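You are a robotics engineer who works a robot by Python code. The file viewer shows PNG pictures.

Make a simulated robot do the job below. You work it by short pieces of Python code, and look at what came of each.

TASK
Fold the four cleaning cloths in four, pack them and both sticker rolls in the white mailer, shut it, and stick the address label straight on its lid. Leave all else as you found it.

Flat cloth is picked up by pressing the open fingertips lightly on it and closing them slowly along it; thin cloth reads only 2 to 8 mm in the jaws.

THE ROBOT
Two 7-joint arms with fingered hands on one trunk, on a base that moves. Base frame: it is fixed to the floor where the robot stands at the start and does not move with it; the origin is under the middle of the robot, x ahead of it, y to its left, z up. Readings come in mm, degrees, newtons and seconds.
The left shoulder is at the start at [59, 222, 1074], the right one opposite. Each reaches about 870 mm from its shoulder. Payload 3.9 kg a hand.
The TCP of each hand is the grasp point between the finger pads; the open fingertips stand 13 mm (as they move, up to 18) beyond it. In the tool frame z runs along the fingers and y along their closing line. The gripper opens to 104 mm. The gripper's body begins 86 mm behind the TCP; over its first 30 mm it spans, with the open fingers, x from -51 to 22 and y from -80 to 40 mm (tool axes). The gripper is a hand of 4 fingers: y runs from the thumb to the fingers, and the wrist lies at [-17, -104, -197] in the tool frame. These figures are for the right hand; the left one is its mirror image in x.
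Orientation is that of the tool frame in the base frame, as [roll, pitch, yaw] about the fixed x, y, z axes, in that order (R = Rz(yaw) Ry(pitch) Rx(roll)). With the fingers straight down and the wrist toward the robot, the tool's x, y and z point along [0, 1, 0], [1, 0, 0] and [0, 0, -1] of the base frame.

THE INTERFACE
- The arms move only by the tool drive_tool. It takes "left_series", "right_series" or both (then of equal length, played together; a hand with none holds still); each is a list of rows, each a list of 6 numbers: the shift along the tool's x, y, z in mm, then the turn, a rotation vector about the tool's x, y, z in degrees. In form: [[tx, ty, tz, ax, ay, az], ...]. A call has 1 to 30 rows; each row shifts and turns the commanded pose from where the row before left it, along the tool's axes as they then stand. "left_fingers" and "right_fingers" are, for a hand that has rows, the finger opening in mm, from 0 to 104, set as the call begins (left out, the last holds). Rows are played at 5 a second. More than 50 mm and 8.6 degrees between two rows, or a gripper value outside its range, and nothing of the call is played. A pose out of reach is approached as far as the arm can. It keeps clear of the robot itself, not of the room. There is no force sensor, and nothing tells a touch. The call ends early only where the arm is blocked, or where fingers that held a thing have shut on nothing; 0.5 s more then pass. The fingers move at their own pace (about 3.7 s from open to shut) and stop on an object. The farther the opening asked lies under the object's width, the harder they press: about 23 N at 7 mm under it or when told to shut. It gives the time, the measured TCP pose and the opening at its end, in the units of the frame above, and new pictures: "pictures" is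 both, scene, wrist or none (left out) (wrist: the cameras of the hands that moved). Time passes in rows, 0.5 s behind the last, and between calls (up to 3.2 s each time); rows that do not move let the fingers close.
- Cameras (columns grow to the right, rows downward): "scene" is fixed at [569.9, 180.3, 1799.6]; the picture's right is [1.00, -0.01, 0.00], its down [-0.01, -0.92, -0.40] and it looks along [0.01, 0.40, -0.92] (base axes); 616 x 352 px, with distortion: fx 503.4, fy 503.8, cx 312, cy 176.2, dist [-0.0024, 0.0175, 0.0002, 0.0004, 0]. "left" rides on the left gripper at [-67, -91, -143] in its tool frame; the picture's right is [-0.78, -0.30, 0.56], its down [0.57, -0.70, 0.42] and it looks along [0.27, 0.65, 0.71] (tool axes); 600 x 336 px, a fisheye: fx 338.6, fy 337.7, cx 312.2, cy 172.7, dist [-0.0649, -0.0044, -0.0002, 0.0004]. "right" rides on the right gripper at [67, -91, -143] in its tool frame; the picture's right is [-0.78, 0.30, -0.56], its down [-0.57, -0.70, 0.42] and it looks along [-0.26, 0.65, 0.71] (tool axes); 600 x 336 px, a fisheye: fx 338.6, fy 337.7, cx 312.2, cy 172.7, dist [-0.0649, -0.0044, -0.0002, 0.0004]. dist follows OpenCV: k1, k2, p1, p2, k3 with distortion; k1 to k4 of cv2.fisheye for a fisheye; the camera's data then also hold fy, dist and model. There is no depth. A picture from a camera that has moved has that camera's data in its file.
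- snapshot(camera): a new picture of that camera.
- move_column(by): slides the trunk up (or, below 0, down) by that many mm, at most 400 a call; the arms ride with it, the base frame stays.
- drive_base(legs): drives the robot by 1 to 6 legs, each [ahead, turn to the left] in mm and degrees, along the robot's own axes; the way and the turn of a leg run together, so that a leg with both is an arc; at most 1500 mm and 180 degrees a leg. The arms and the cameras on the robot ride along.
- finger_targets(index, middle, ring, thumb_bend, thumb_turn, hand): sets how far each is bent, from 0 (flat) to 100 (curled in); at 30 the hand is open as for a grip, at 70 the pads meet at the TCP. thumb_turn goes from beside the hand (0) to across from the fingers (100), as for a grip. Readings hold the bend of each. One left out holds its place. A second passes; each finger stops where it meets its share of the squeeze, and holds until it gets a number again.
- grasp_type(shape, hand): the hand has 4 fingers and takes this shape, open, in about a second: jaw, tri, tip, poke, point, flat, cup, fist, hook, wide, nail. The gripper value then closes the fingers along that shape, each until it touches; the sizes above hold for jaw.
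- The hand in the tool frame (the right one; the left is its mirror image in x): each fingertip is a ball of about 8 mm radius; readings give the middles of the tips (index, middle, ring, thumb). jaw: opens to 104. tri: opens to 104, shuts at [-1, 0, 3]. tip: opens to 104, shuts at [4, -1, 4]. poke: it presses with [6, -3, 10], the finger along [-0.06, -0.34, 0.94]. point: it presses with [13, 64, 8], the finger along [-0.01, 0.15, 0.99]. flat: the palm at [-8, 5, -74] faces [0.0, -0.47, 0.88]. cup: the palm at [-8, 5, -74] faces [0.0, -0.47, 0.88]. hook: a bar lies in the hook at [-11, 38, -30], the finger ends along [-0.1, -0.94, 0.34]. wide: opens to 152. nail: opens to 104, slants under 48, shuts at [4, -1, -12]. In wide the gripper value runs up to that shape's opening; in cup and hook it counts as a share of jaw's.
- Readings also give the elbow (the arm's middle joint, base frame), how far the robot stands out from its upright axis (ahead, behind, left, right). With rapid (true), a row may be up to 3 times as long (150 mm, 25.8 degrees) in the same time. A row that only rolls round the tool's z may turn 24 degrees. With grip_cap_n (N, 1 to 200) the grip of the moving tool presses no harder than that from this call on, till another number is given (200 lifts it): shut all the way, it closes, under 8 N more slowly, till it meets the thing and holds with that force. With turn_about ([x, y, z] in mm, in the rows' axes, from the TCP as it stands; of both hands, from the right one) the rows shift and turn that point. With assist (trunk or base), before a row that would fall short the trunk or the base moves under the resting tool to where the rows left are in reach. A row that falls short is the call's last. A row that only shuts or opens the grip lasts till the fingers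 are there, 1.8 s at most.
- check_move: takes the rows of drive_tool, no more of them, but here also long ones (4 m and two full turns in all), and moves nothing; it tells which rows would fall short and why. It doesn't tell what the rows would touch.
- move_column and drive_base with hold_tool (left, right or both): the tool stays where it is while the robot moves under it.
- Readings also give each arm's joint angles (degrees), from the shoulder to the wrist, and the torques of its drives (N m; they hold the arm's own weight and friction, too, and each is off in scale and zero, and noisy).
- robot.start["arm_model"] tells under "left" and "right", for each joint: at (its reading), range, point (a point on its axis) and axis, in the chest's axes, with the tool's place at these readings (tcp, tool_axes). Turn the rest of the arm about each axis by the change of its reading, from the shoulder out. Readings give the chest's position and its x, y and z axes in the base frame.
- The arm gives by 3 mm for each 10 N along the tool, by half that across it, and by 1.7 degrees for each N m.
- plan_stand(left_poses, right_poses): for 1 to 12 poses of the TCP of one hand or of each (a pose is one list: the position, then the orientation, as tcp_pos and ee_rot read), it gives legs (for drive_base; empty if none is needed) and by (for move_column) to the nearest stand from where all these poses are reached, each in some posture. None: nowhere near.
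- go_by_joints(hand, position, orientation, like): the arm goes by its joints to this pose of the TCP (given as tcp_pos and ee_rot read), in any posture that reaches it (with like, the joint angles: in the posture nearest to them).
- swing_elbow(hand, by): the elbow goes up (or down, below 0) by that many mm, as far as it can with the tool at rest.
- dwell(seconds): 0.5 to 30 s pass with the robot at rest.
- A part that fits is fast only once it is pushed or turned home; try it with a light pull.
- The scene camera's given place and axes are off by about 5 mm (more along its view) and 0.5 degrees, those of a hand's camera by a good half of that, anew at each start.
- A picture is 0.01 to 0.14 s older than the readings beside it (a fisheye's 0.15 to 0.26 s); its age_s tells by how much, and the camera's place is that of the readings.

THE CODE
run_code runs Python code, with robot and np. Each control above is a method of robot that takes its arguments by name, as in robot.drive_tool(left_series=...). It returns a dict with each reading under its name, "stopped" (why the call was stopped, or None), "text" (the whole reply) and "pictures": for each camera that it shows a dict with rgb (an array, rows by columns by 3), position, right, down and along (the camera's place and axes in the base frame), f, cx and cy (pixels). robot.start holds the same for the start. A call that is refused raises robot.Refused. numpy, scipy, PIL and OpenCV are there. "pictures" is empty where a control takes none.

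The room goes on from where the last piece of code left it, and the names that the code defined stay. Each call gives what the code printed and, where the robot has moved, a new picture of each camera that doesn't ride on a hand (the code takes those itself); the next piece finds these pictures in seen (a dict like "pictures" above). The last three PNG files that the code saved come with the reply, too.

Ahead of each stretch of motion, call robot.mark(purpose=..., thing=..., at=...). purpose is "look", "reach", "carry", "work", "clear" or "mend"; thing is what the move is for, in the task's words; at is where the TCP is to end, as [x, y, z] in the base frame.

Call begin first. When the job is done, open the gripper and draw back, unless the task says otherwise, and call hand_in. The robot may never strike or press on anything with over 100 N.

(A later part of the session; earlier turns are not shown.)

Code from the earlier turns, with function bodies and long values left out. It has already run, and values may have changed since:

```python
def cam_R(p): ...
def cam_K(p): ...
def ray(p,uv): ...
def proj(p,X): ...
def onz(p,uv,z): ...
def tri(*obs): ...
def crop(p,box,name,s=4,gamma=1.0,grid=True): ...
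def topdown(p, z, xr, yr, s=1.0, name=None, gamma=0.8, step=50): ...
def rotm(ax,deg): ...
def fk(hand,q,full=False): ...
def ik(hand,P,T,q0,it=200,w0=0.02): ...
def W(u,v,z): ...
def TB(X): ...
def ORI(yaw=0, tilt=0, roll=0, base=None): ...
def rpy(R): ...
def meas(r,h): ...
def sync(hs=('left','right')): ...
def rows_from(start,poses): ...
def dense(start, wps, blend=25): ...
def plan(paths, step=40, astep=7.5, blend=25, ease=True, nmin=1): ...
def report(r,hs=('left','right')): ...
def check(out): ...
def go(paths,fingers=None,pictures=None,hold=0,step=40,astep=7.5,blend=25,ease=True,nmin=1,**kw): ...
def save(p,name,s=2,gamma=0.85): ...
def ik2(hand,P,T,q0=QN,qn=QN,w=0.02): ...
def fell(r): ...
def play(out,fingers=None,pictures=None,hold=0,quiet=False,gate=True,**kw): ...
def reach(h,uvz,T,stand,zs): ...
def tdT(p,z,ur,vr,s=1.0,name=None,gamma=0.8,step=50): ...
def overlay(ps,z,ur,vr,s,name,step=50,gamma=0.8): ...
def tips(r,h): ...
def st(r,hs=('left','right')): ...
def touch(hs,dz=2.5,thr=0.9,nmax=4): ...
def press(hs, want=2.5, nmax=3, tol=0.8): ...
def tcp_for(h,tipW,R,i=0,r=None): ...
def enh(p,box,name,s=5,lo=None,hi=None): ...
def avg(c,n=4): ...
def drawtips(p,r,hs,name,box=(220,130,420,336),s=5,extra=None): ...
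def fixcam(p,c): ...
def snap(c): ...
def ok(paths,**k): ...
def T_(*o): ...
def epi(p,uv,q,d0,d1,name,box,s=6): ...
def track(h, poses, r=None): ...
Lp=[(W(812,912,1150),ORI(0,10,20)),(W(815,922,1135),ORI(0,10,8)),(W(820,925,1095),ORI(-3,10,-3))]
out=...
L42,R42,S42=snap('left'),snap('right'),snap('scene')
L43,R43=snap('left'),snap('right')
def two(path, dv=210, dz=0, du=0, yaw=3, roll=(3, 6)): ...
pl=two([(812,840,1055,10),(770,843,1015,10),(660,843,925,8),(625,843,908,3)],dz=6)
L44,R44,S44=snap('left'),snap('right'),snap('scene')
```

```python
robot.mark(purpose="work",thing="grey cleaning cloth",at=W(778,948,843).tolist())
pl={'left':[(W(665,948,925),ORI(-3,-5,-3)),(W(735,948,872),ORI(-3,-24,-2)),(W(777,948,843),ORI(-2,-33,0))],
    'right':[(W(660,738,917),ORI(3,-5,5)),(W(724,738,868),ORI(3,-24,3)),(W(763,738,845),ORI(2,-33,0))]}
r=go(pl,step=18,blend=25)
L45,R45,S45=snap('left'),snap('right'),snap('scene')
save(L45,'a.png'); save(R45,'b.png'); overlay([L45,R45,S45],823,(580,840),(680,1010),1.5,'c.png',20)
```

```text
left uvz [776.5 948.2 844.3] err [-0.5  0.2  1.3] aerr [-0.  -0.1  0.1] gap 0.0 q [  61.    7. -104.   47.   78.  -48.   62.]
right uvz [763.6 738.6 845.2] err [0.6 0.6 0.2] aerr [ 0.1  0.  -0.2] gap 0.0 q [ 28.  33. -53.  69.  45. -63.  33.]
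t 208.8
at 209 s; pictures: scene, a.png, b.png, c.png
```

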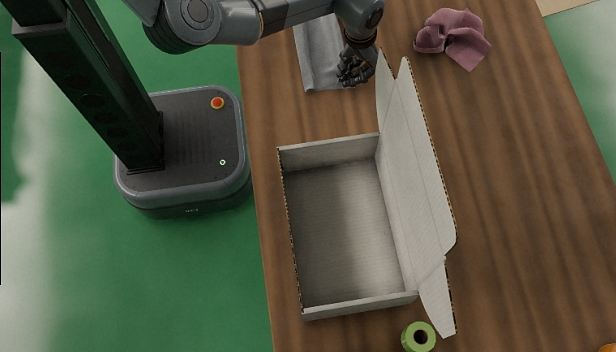

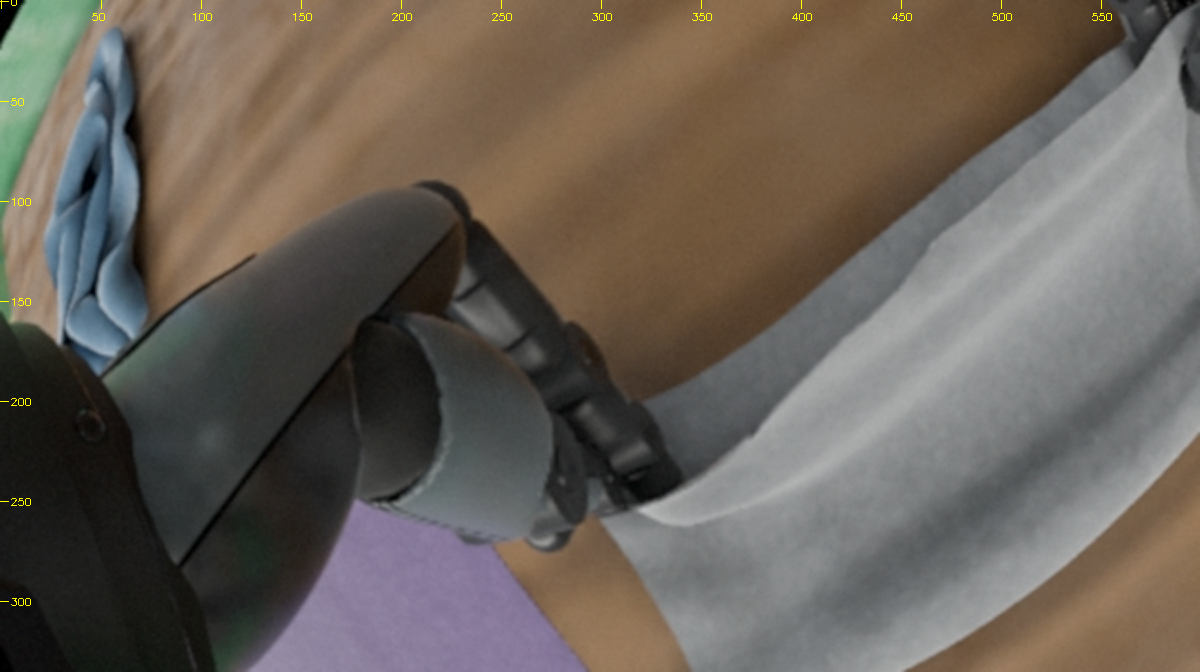

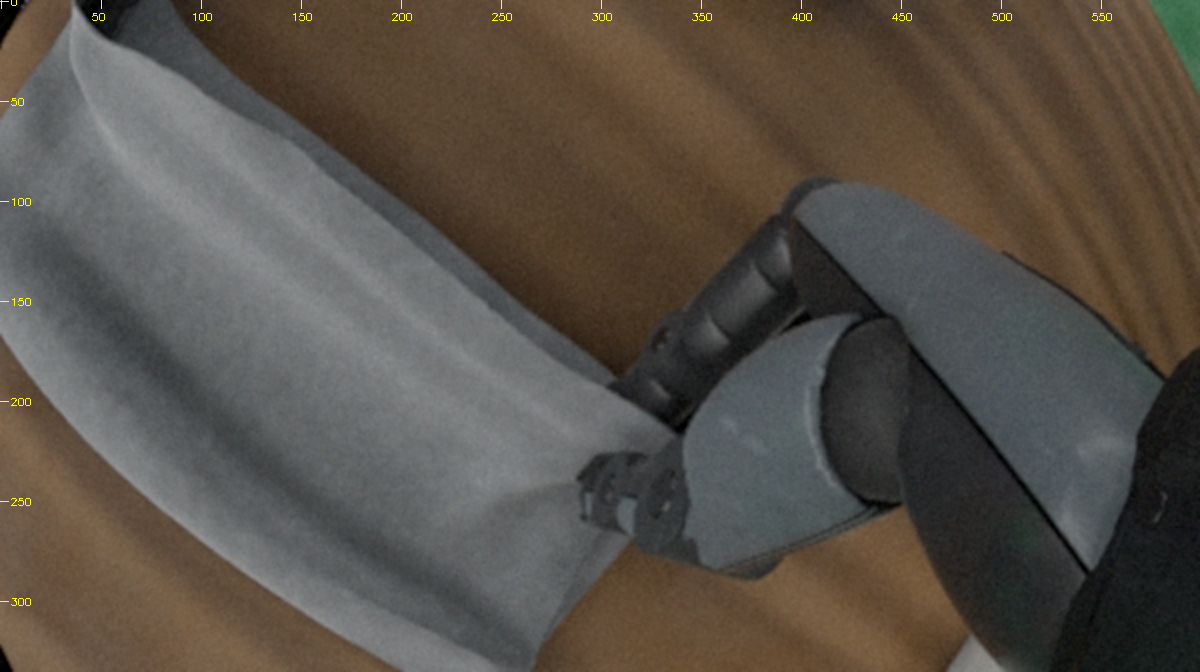

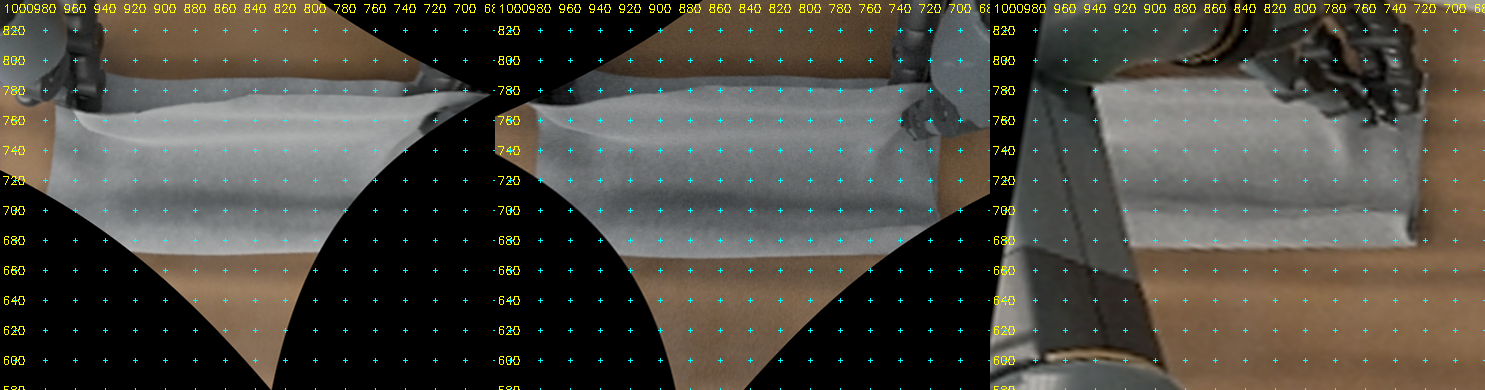

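```python
robot.mark(purpose="clear",thing="grey cleaning cloth",at=W(725,800,900).tolist())
r=play({'left':[(W(779,948,844),ORI(-2,-33,0))],'right':[(W(765,738,846),ORI(2,-33,0))]},fingers={'left':18,'right':18},hold=3,quiet=True)
pl={'left':[(W(805,952,858),ORI(-2,-30,0)),(W(790,1010,920),ORI(-8,-15,0)),(W(700,1075,965),ORI(-15,0,0))],
    'right':[(W(796,740,860),ORI(2,-30,0)),(W(775,775,915),ORI(25,-15,0)),(W(735,810,930),ORI(65,-2,0))]}
r=go(pl,step=[15,35,40],blend=25)
L46,R46,S46=snap('left'),snap('right'),snap('scene')
save(L46,'a.png'); save(R46,'b.png'); overlay([L46,R46,S46],823,(580,840),(680,1010),1.5,'c.png',20)
```

```text
left uvz [ 699.3 1075.8  966.4] err [-0.7  0.8  1.4] aerr [-0.1 -0.2  0.2] gap 18.0 q [  60.   60. -113.  117.   -4.  -50.  109.]
right uvz [735.8 810.1 930.7] err [0.8 0.1 0.7] aerr [-0.2 -0.  -0.2] gap 19.1 q [ 25.  56. -59. 103.  65. -38. -23.]
t 213.3
at 213 s; pictures: scene, a.png, b.png, c.png
```

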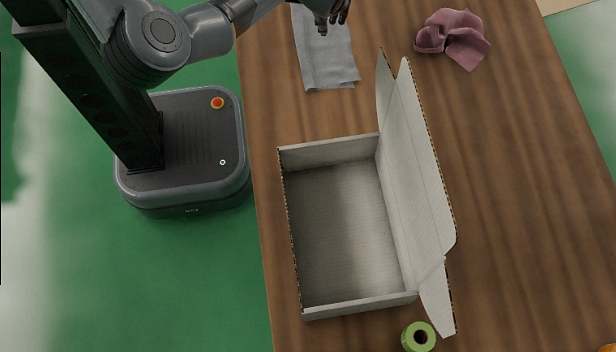

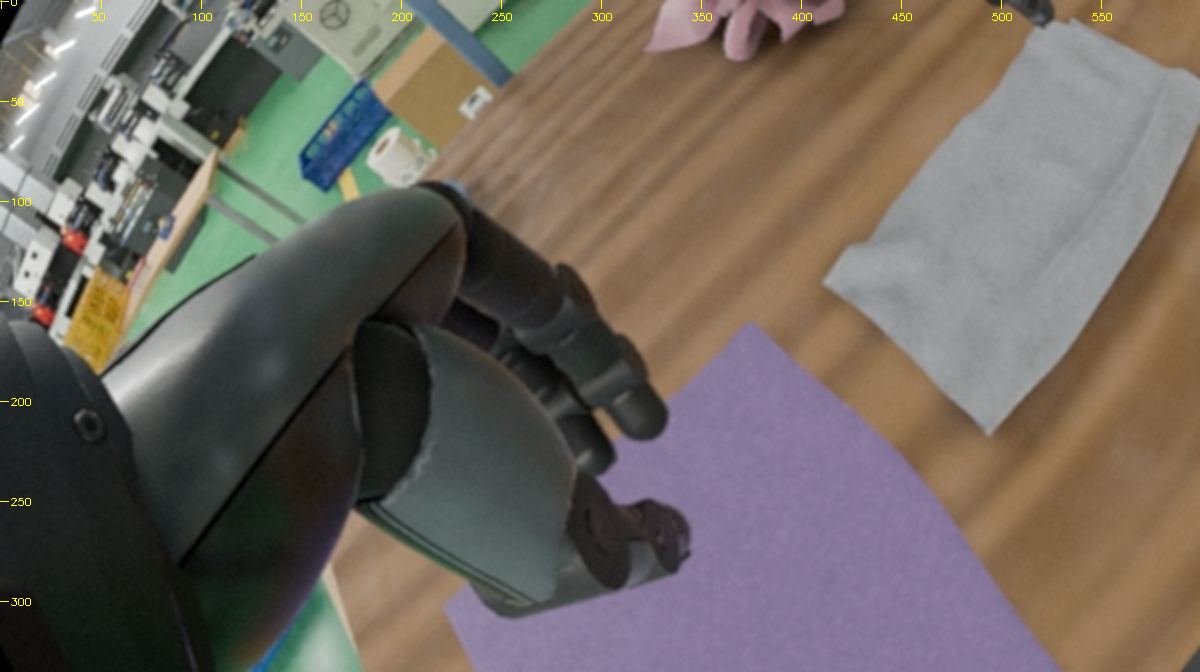

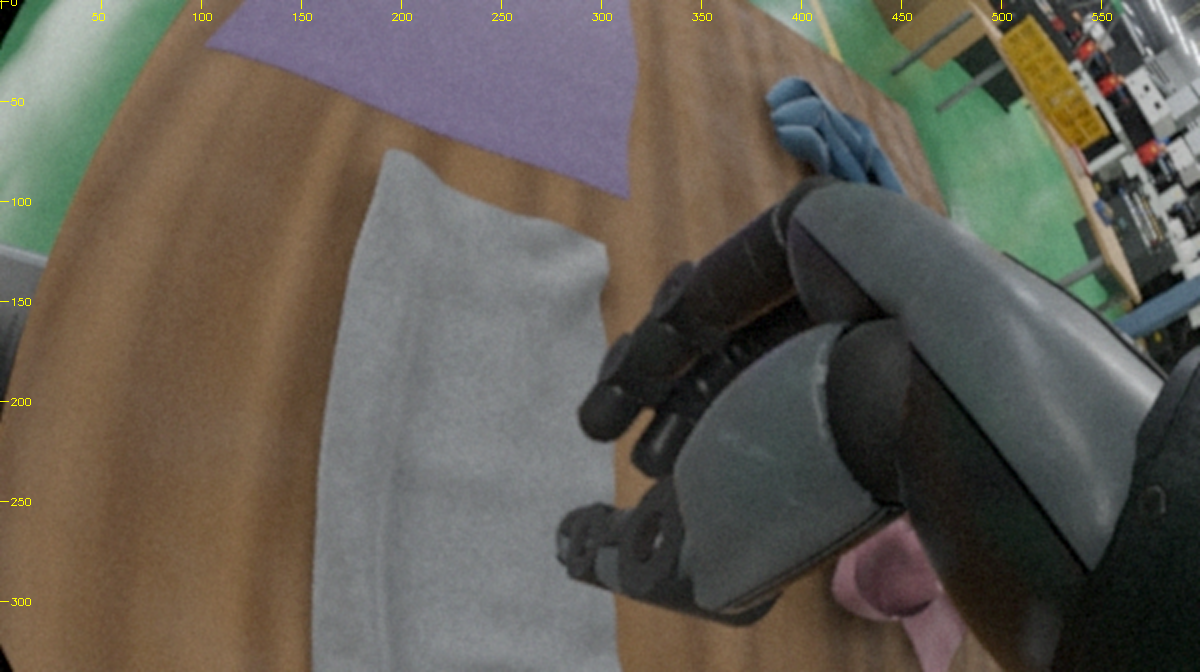

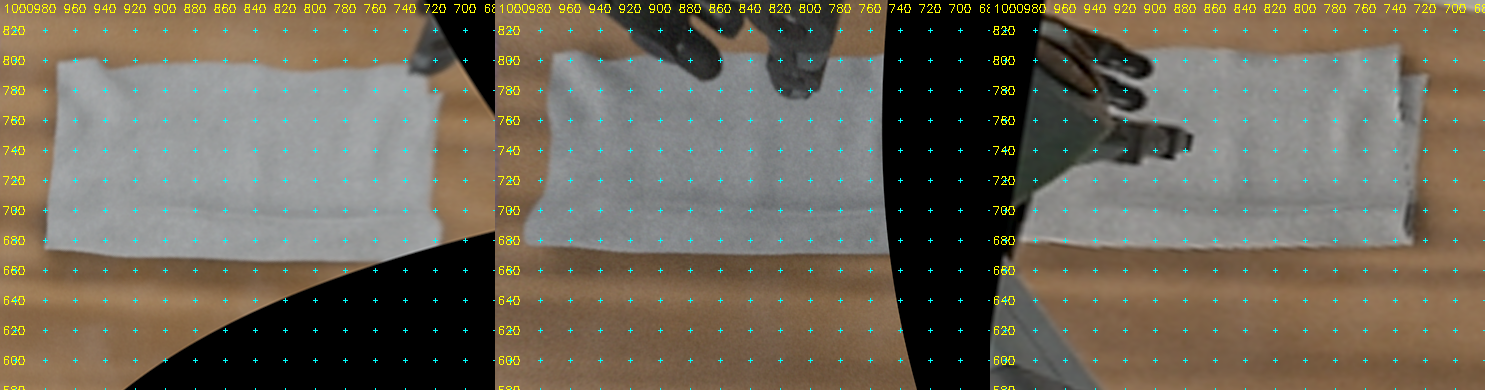

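```python
robot.mark(purpose="reach",thing="grey cleaning cloth",at=W(730,841,832).tolist())
r=go({'right':[(W(730,838,865),ORI(90,0.5)),(W(730,841,831.5),ORI(90,0.5))]},fingers={'right':40},step=[25,10])
r=press(['right'],3.7)
robot.mark(purpose="work",thing="grey cleaning cloth",at=W(730,841,832).tolist())
r=play({'right':[]},fingers={'right':0},hold=8); st(r,['right']); print(r['right_fingertips'])
L47,R47,S47=snap('left'),snap('right'),snap('scene')
save(R47,'a.png'); crop(L47,(400,0,600,230),'b.png',4,1.2); overlay([L47,R47,S47],823,(580,840),(680,1010),1.5,'c.png',20)
```

```text
right uvz [731.2 841.6 834.7] err [1.2 0.6 3.2] aerr [-0.  -0.1 -0.4] gap 39.5 q [ 32.  38. -64.  74.  93. -44. -73.]
t 215.5
touch z {'right': np.float64(834.7)}
right err [1.2 0.6 3.2] tipz [831.  831.6 834.  831.9] gap 39.5 tq [9.62, 4.56, 4.53, 3.18, -0.31, 0.29, -0.08] bend [55.0, 55.0, 54.0, 56.0, 100.0]
right uvz [732.5 842.7 835.6] err [2.5 1.7 4.1] aerr [ 0.2 -0.2 -0.3] gap 0.0 q [ 32.  38. -64.  74.  93. -44. -74.]
t 219.2
right err [2.5 1.7 4.1] tipz [832.  830.9 836.1 831.2] gap 0.0 tq [8.05, 5.18, 3.96, 2.12, -0.44, -0.18, -0.12] bend [70.0, 70.0, 72.0, 70.0, 100.0]
[[6.9, 4.5, 3.6], [-11.1, 5.0, 4.8], [-28.6, -0.4, -0.4], [-0.7, -11.1, 4.3]]
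at 219 s; pictures: scene, a.png, b.png, c.png
```

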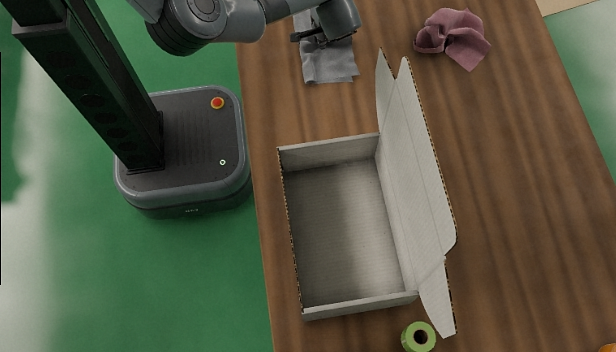

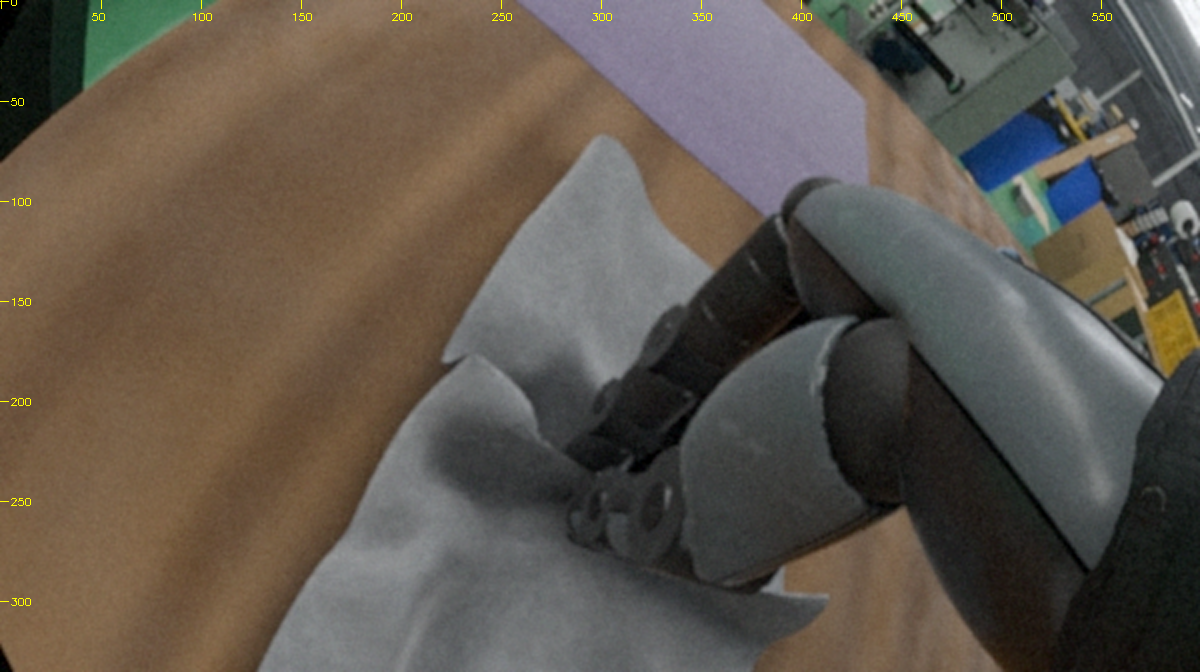

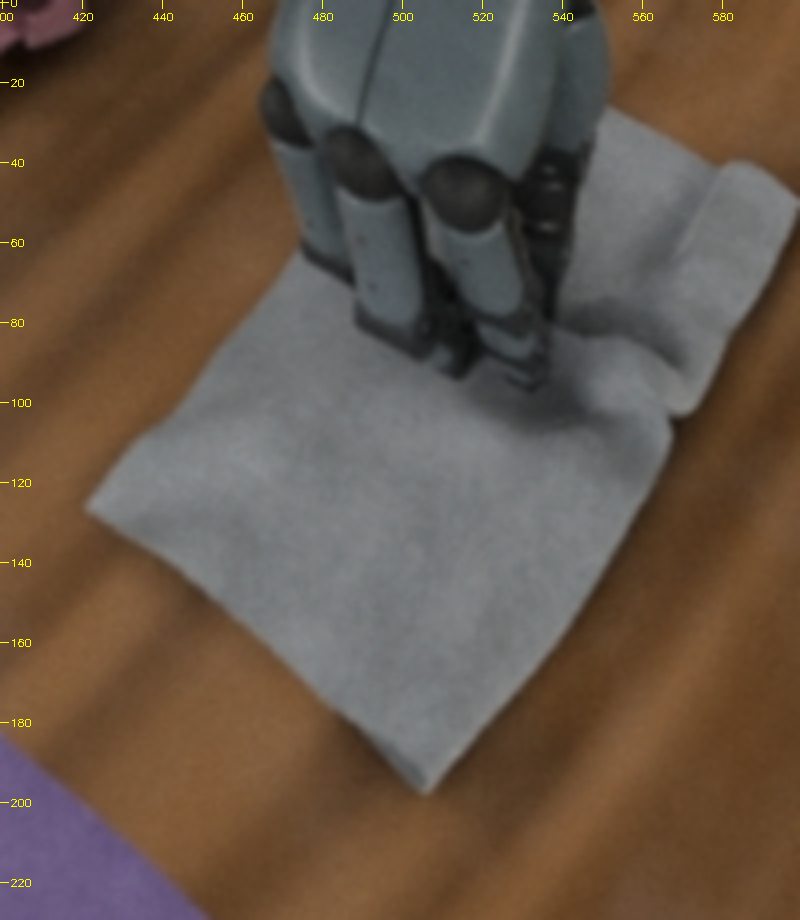

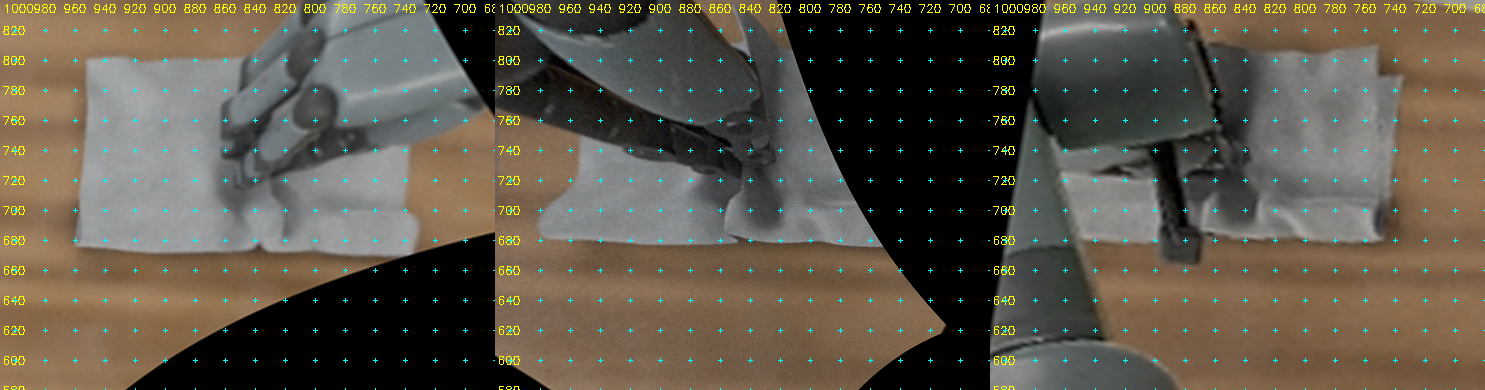

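```python
r=go({'right':[(W(730,841,865),ORI(90,0)),(W(700,800,975),ORI(90,-8))]},step=[14,25])
L48,R48,S48=snap('left'),snap('right'),snap('scene')
save(R48,'a.png'); crop(L48,(400,0,600,200),'b.png',4,1.2); crop(S48,(250,0,380,120),'c.png',7)
```

```text
right uvz [700.8 800.6 976. ] err [0.8 0.6 1. ] aerr [ 0.2  0.1 -0.3] gap 0.0 q [ 34.  63. -64. 111.  81. -50. -45.]
t 221.4
at 222 s; pictures: scene, a.png, b.png, c.png
```

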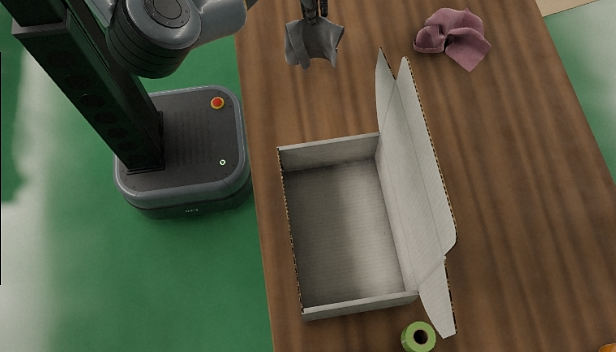

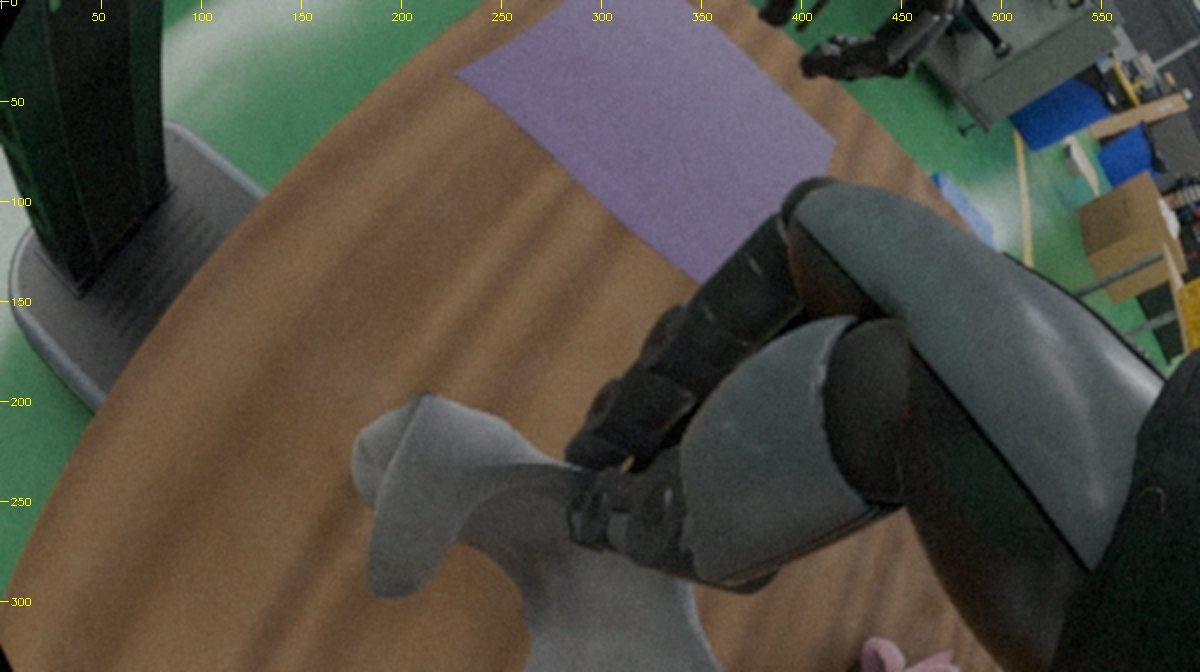

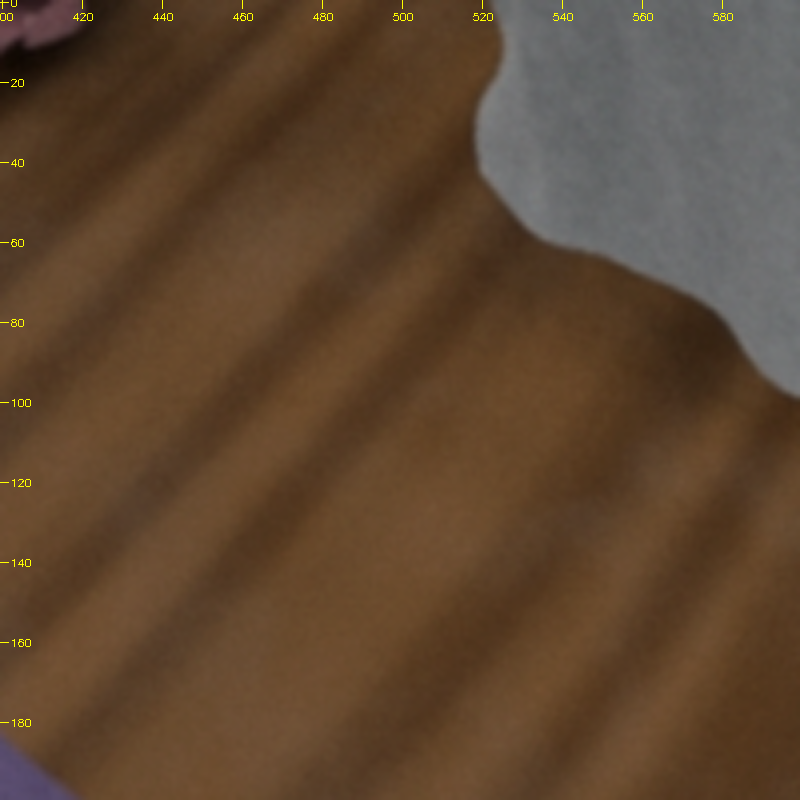

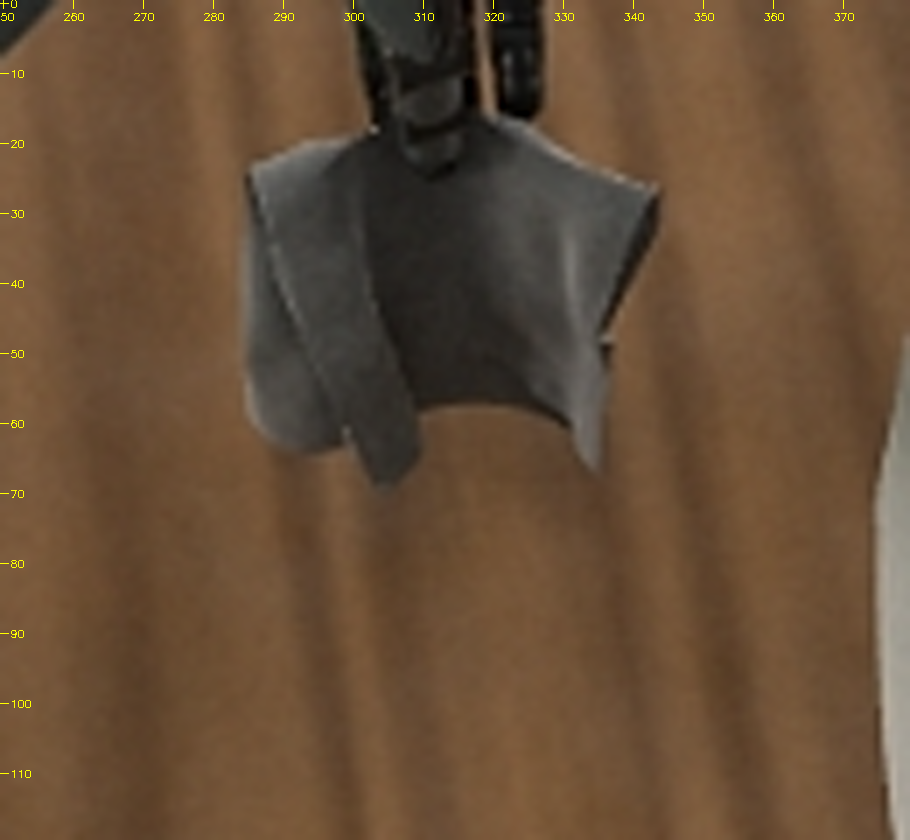

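```python
pl={'right':[(W(688,680,1070),ORI(88,-15)),(W(688,480,1070),ORI(88,-28)),(W(688,325,1020),ORI(88,-30)),(W(688,305,960),ORI(88,-32)),(W(688,335,925),ORI(89,-30)),(W(688,405,862),ORI(90,-27)),(W(688,440,846),ORI(90,-25))]}
out=plan(pl,step=[36,36,36,30,18,18,14],blend=40); print(check(out).split('\n')[0]); print(track('right',out['right'])[::4].round(0))
```

```text
every row is in reach
[[  34.   65.  -63.  113.   82.  -51.  -45.    0.    0.]
 [  34.   86.  -55.  121.   96.  -56.  -53.    0.    0.]
 [  32.   94.  -55.  110.   99.  -60.  -68.    0.    0.]
 [  30.   90.  -57.   87.  102.  -62.  -88.    0.    0.]
 [  32.   72.  -59.   55.  100.  -62. -106.    0.    0.]
 [  30.   66.  -60.   55.  100.  -58. -105.    0.    0.]
 [  29.   61.  -61.   56.   98.  -54. -102.    0.    0.]]
at 223 s; pictures: scene
```

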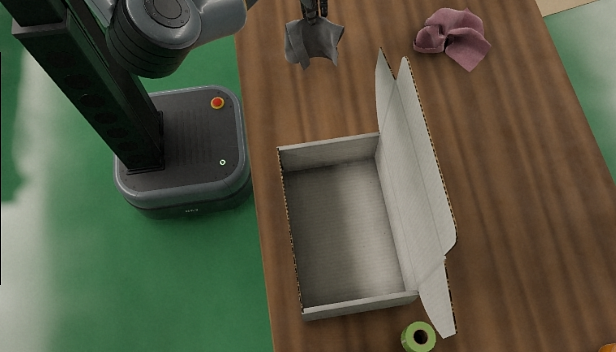

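```python
robot.mark(purpose="carry",thing="grey cleaning cloth",at=W(696,440,846).tolist())
pl={'right':[(W(692,680,1070),ORI(88,-15)),(W(696,480,1070),ORI(88,-28)),(W(696,328,1020),ORI(88,-30)),(W(696,308,960),ORI(88,-32)),(W(696,338,925),ORI(89,-30)),(W(696,405,862),ORI(90,-27)),(W(696,440,846),ORI(90,-25))]}
r=go(pl,step=[36,36,36,25,18,18,14],blend=40)
R49,S49=avg('right',2),avg('scene',2)
enh(R49,(60,120,460,336),'a.png',3); enh(S49,(270,150,420,320),'b.png',6,hi=170)
```

```text
right uvz [696.9 439.6 846.7] err [ 0.9 -0.4  0.7] aerr [-0.  -0.2 -0.1] gap 0.0 q [  29.   58.  -60.   56.   97.  -54. -100.]
t 229.2
at 229 s; pictures: scene, a.png, b.png
```

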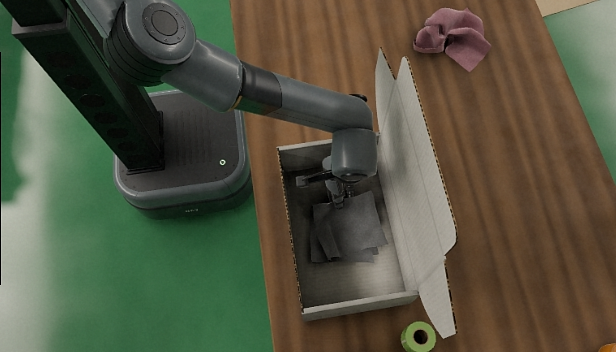

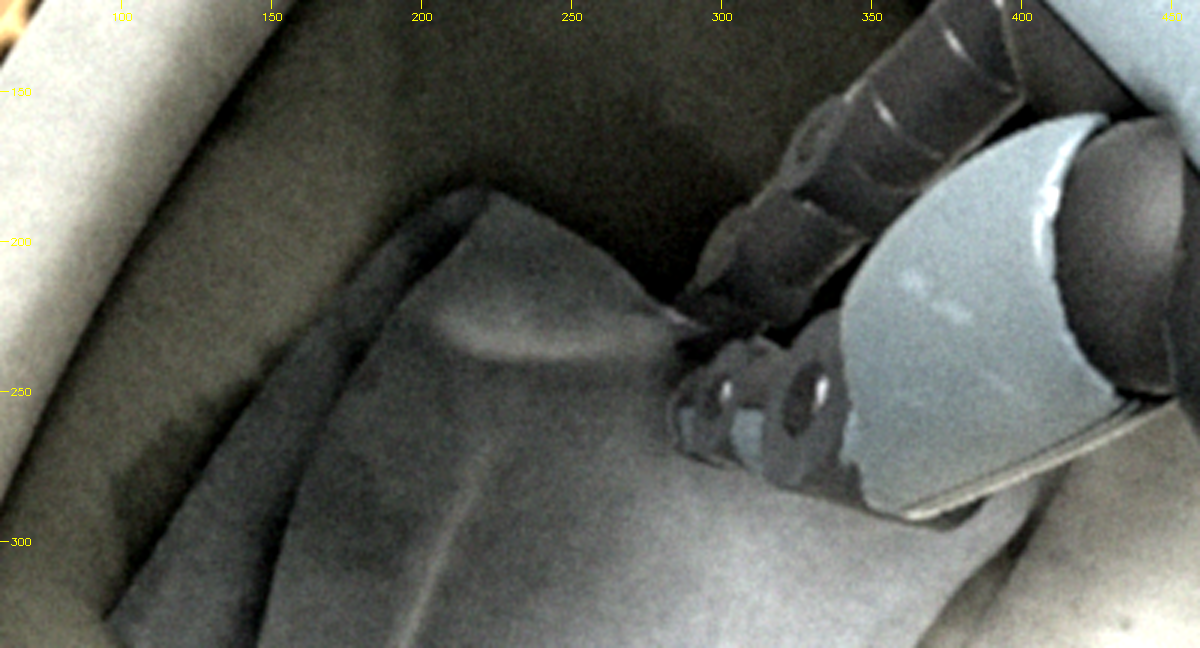

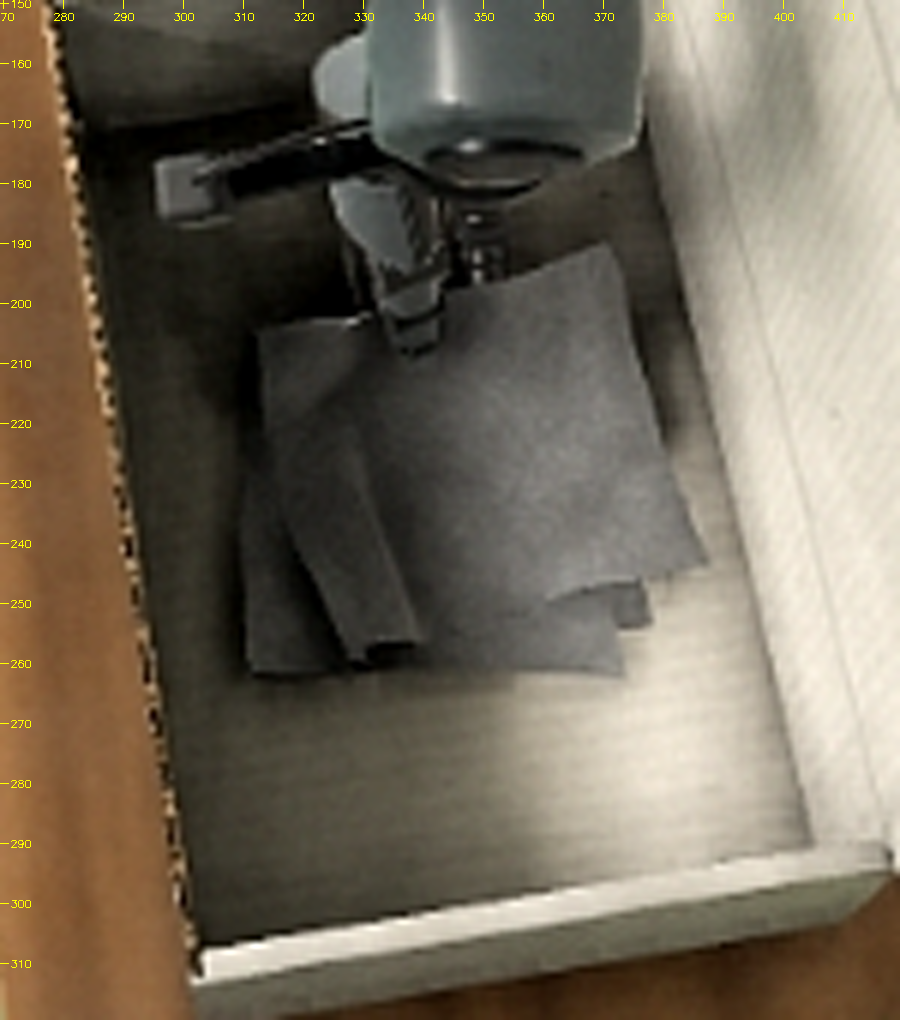

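```python
robot.mark(purpose="clear",thing="grey cleaning cloth",at=W(680,380,930).tolist())
r=play({'right':[(W(696,440,848),ORI(90,-25))]},fingers={'right':24},hold=3,quiet=True)
pl={'right':[(W(696,452,868),ORI(90,-22)),(W(692,450,915),ORI(75,-15)),(W(680,420,960),ORI(45,-8))]}
r=go(pl,step=[12,30,30])
R50,S50=avg('right',3),avg('scene',3)
enh(R50,(60,120,420,336),'a.png',3); enh(S50,(270,150,420,320),'b.png',6,hi=170)
```

```text
right uvz [680.8 419.3 961.3] err [ 0.8 -0.7  1.3] aerr [-0.1 -0.1 -0.1] gap 22.2 q [ 14.  83. -46.  77. 124. -43. -73.]
t 232.4
at 232 s; pictures: scene, a.png, b.png
```

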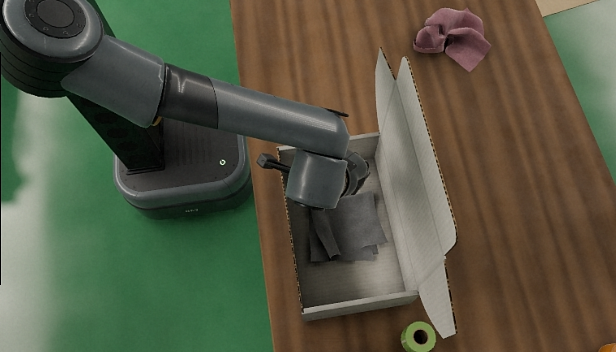

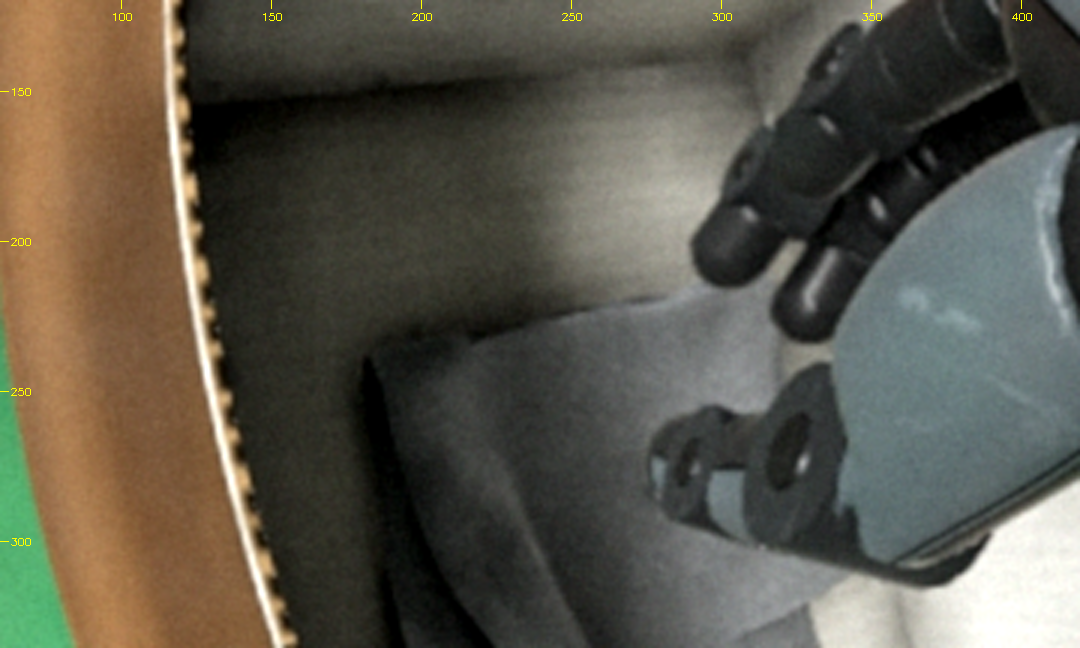

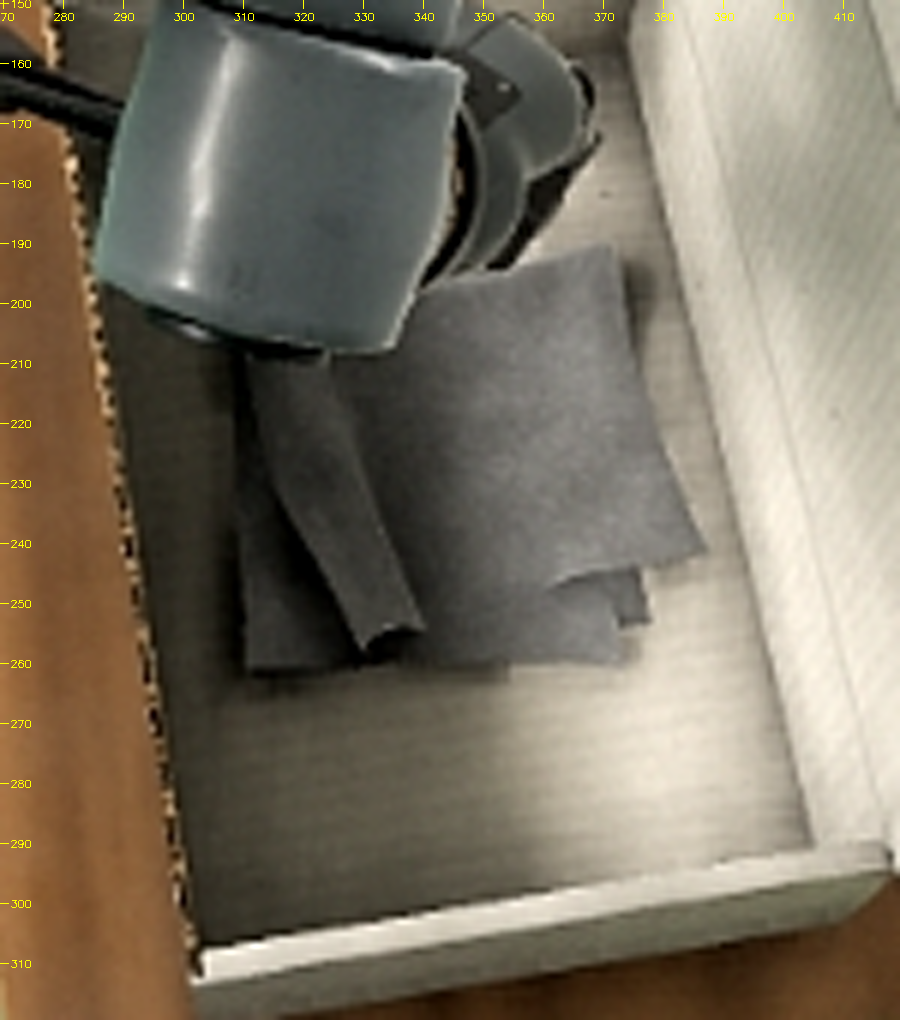

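```python
import inspect
ps=avg('scene',4); pl=avg('left',3); pr=avg('right',3)
crop(ps,(0,0,616,352),'s.png',2)
crop(pl,(0,0,600,336),'l.png',2)
crop(pr,(0,0,600,336),'r.png',2)
```

```text
at 232 s; pictures: s.png, l.png, r.png
```

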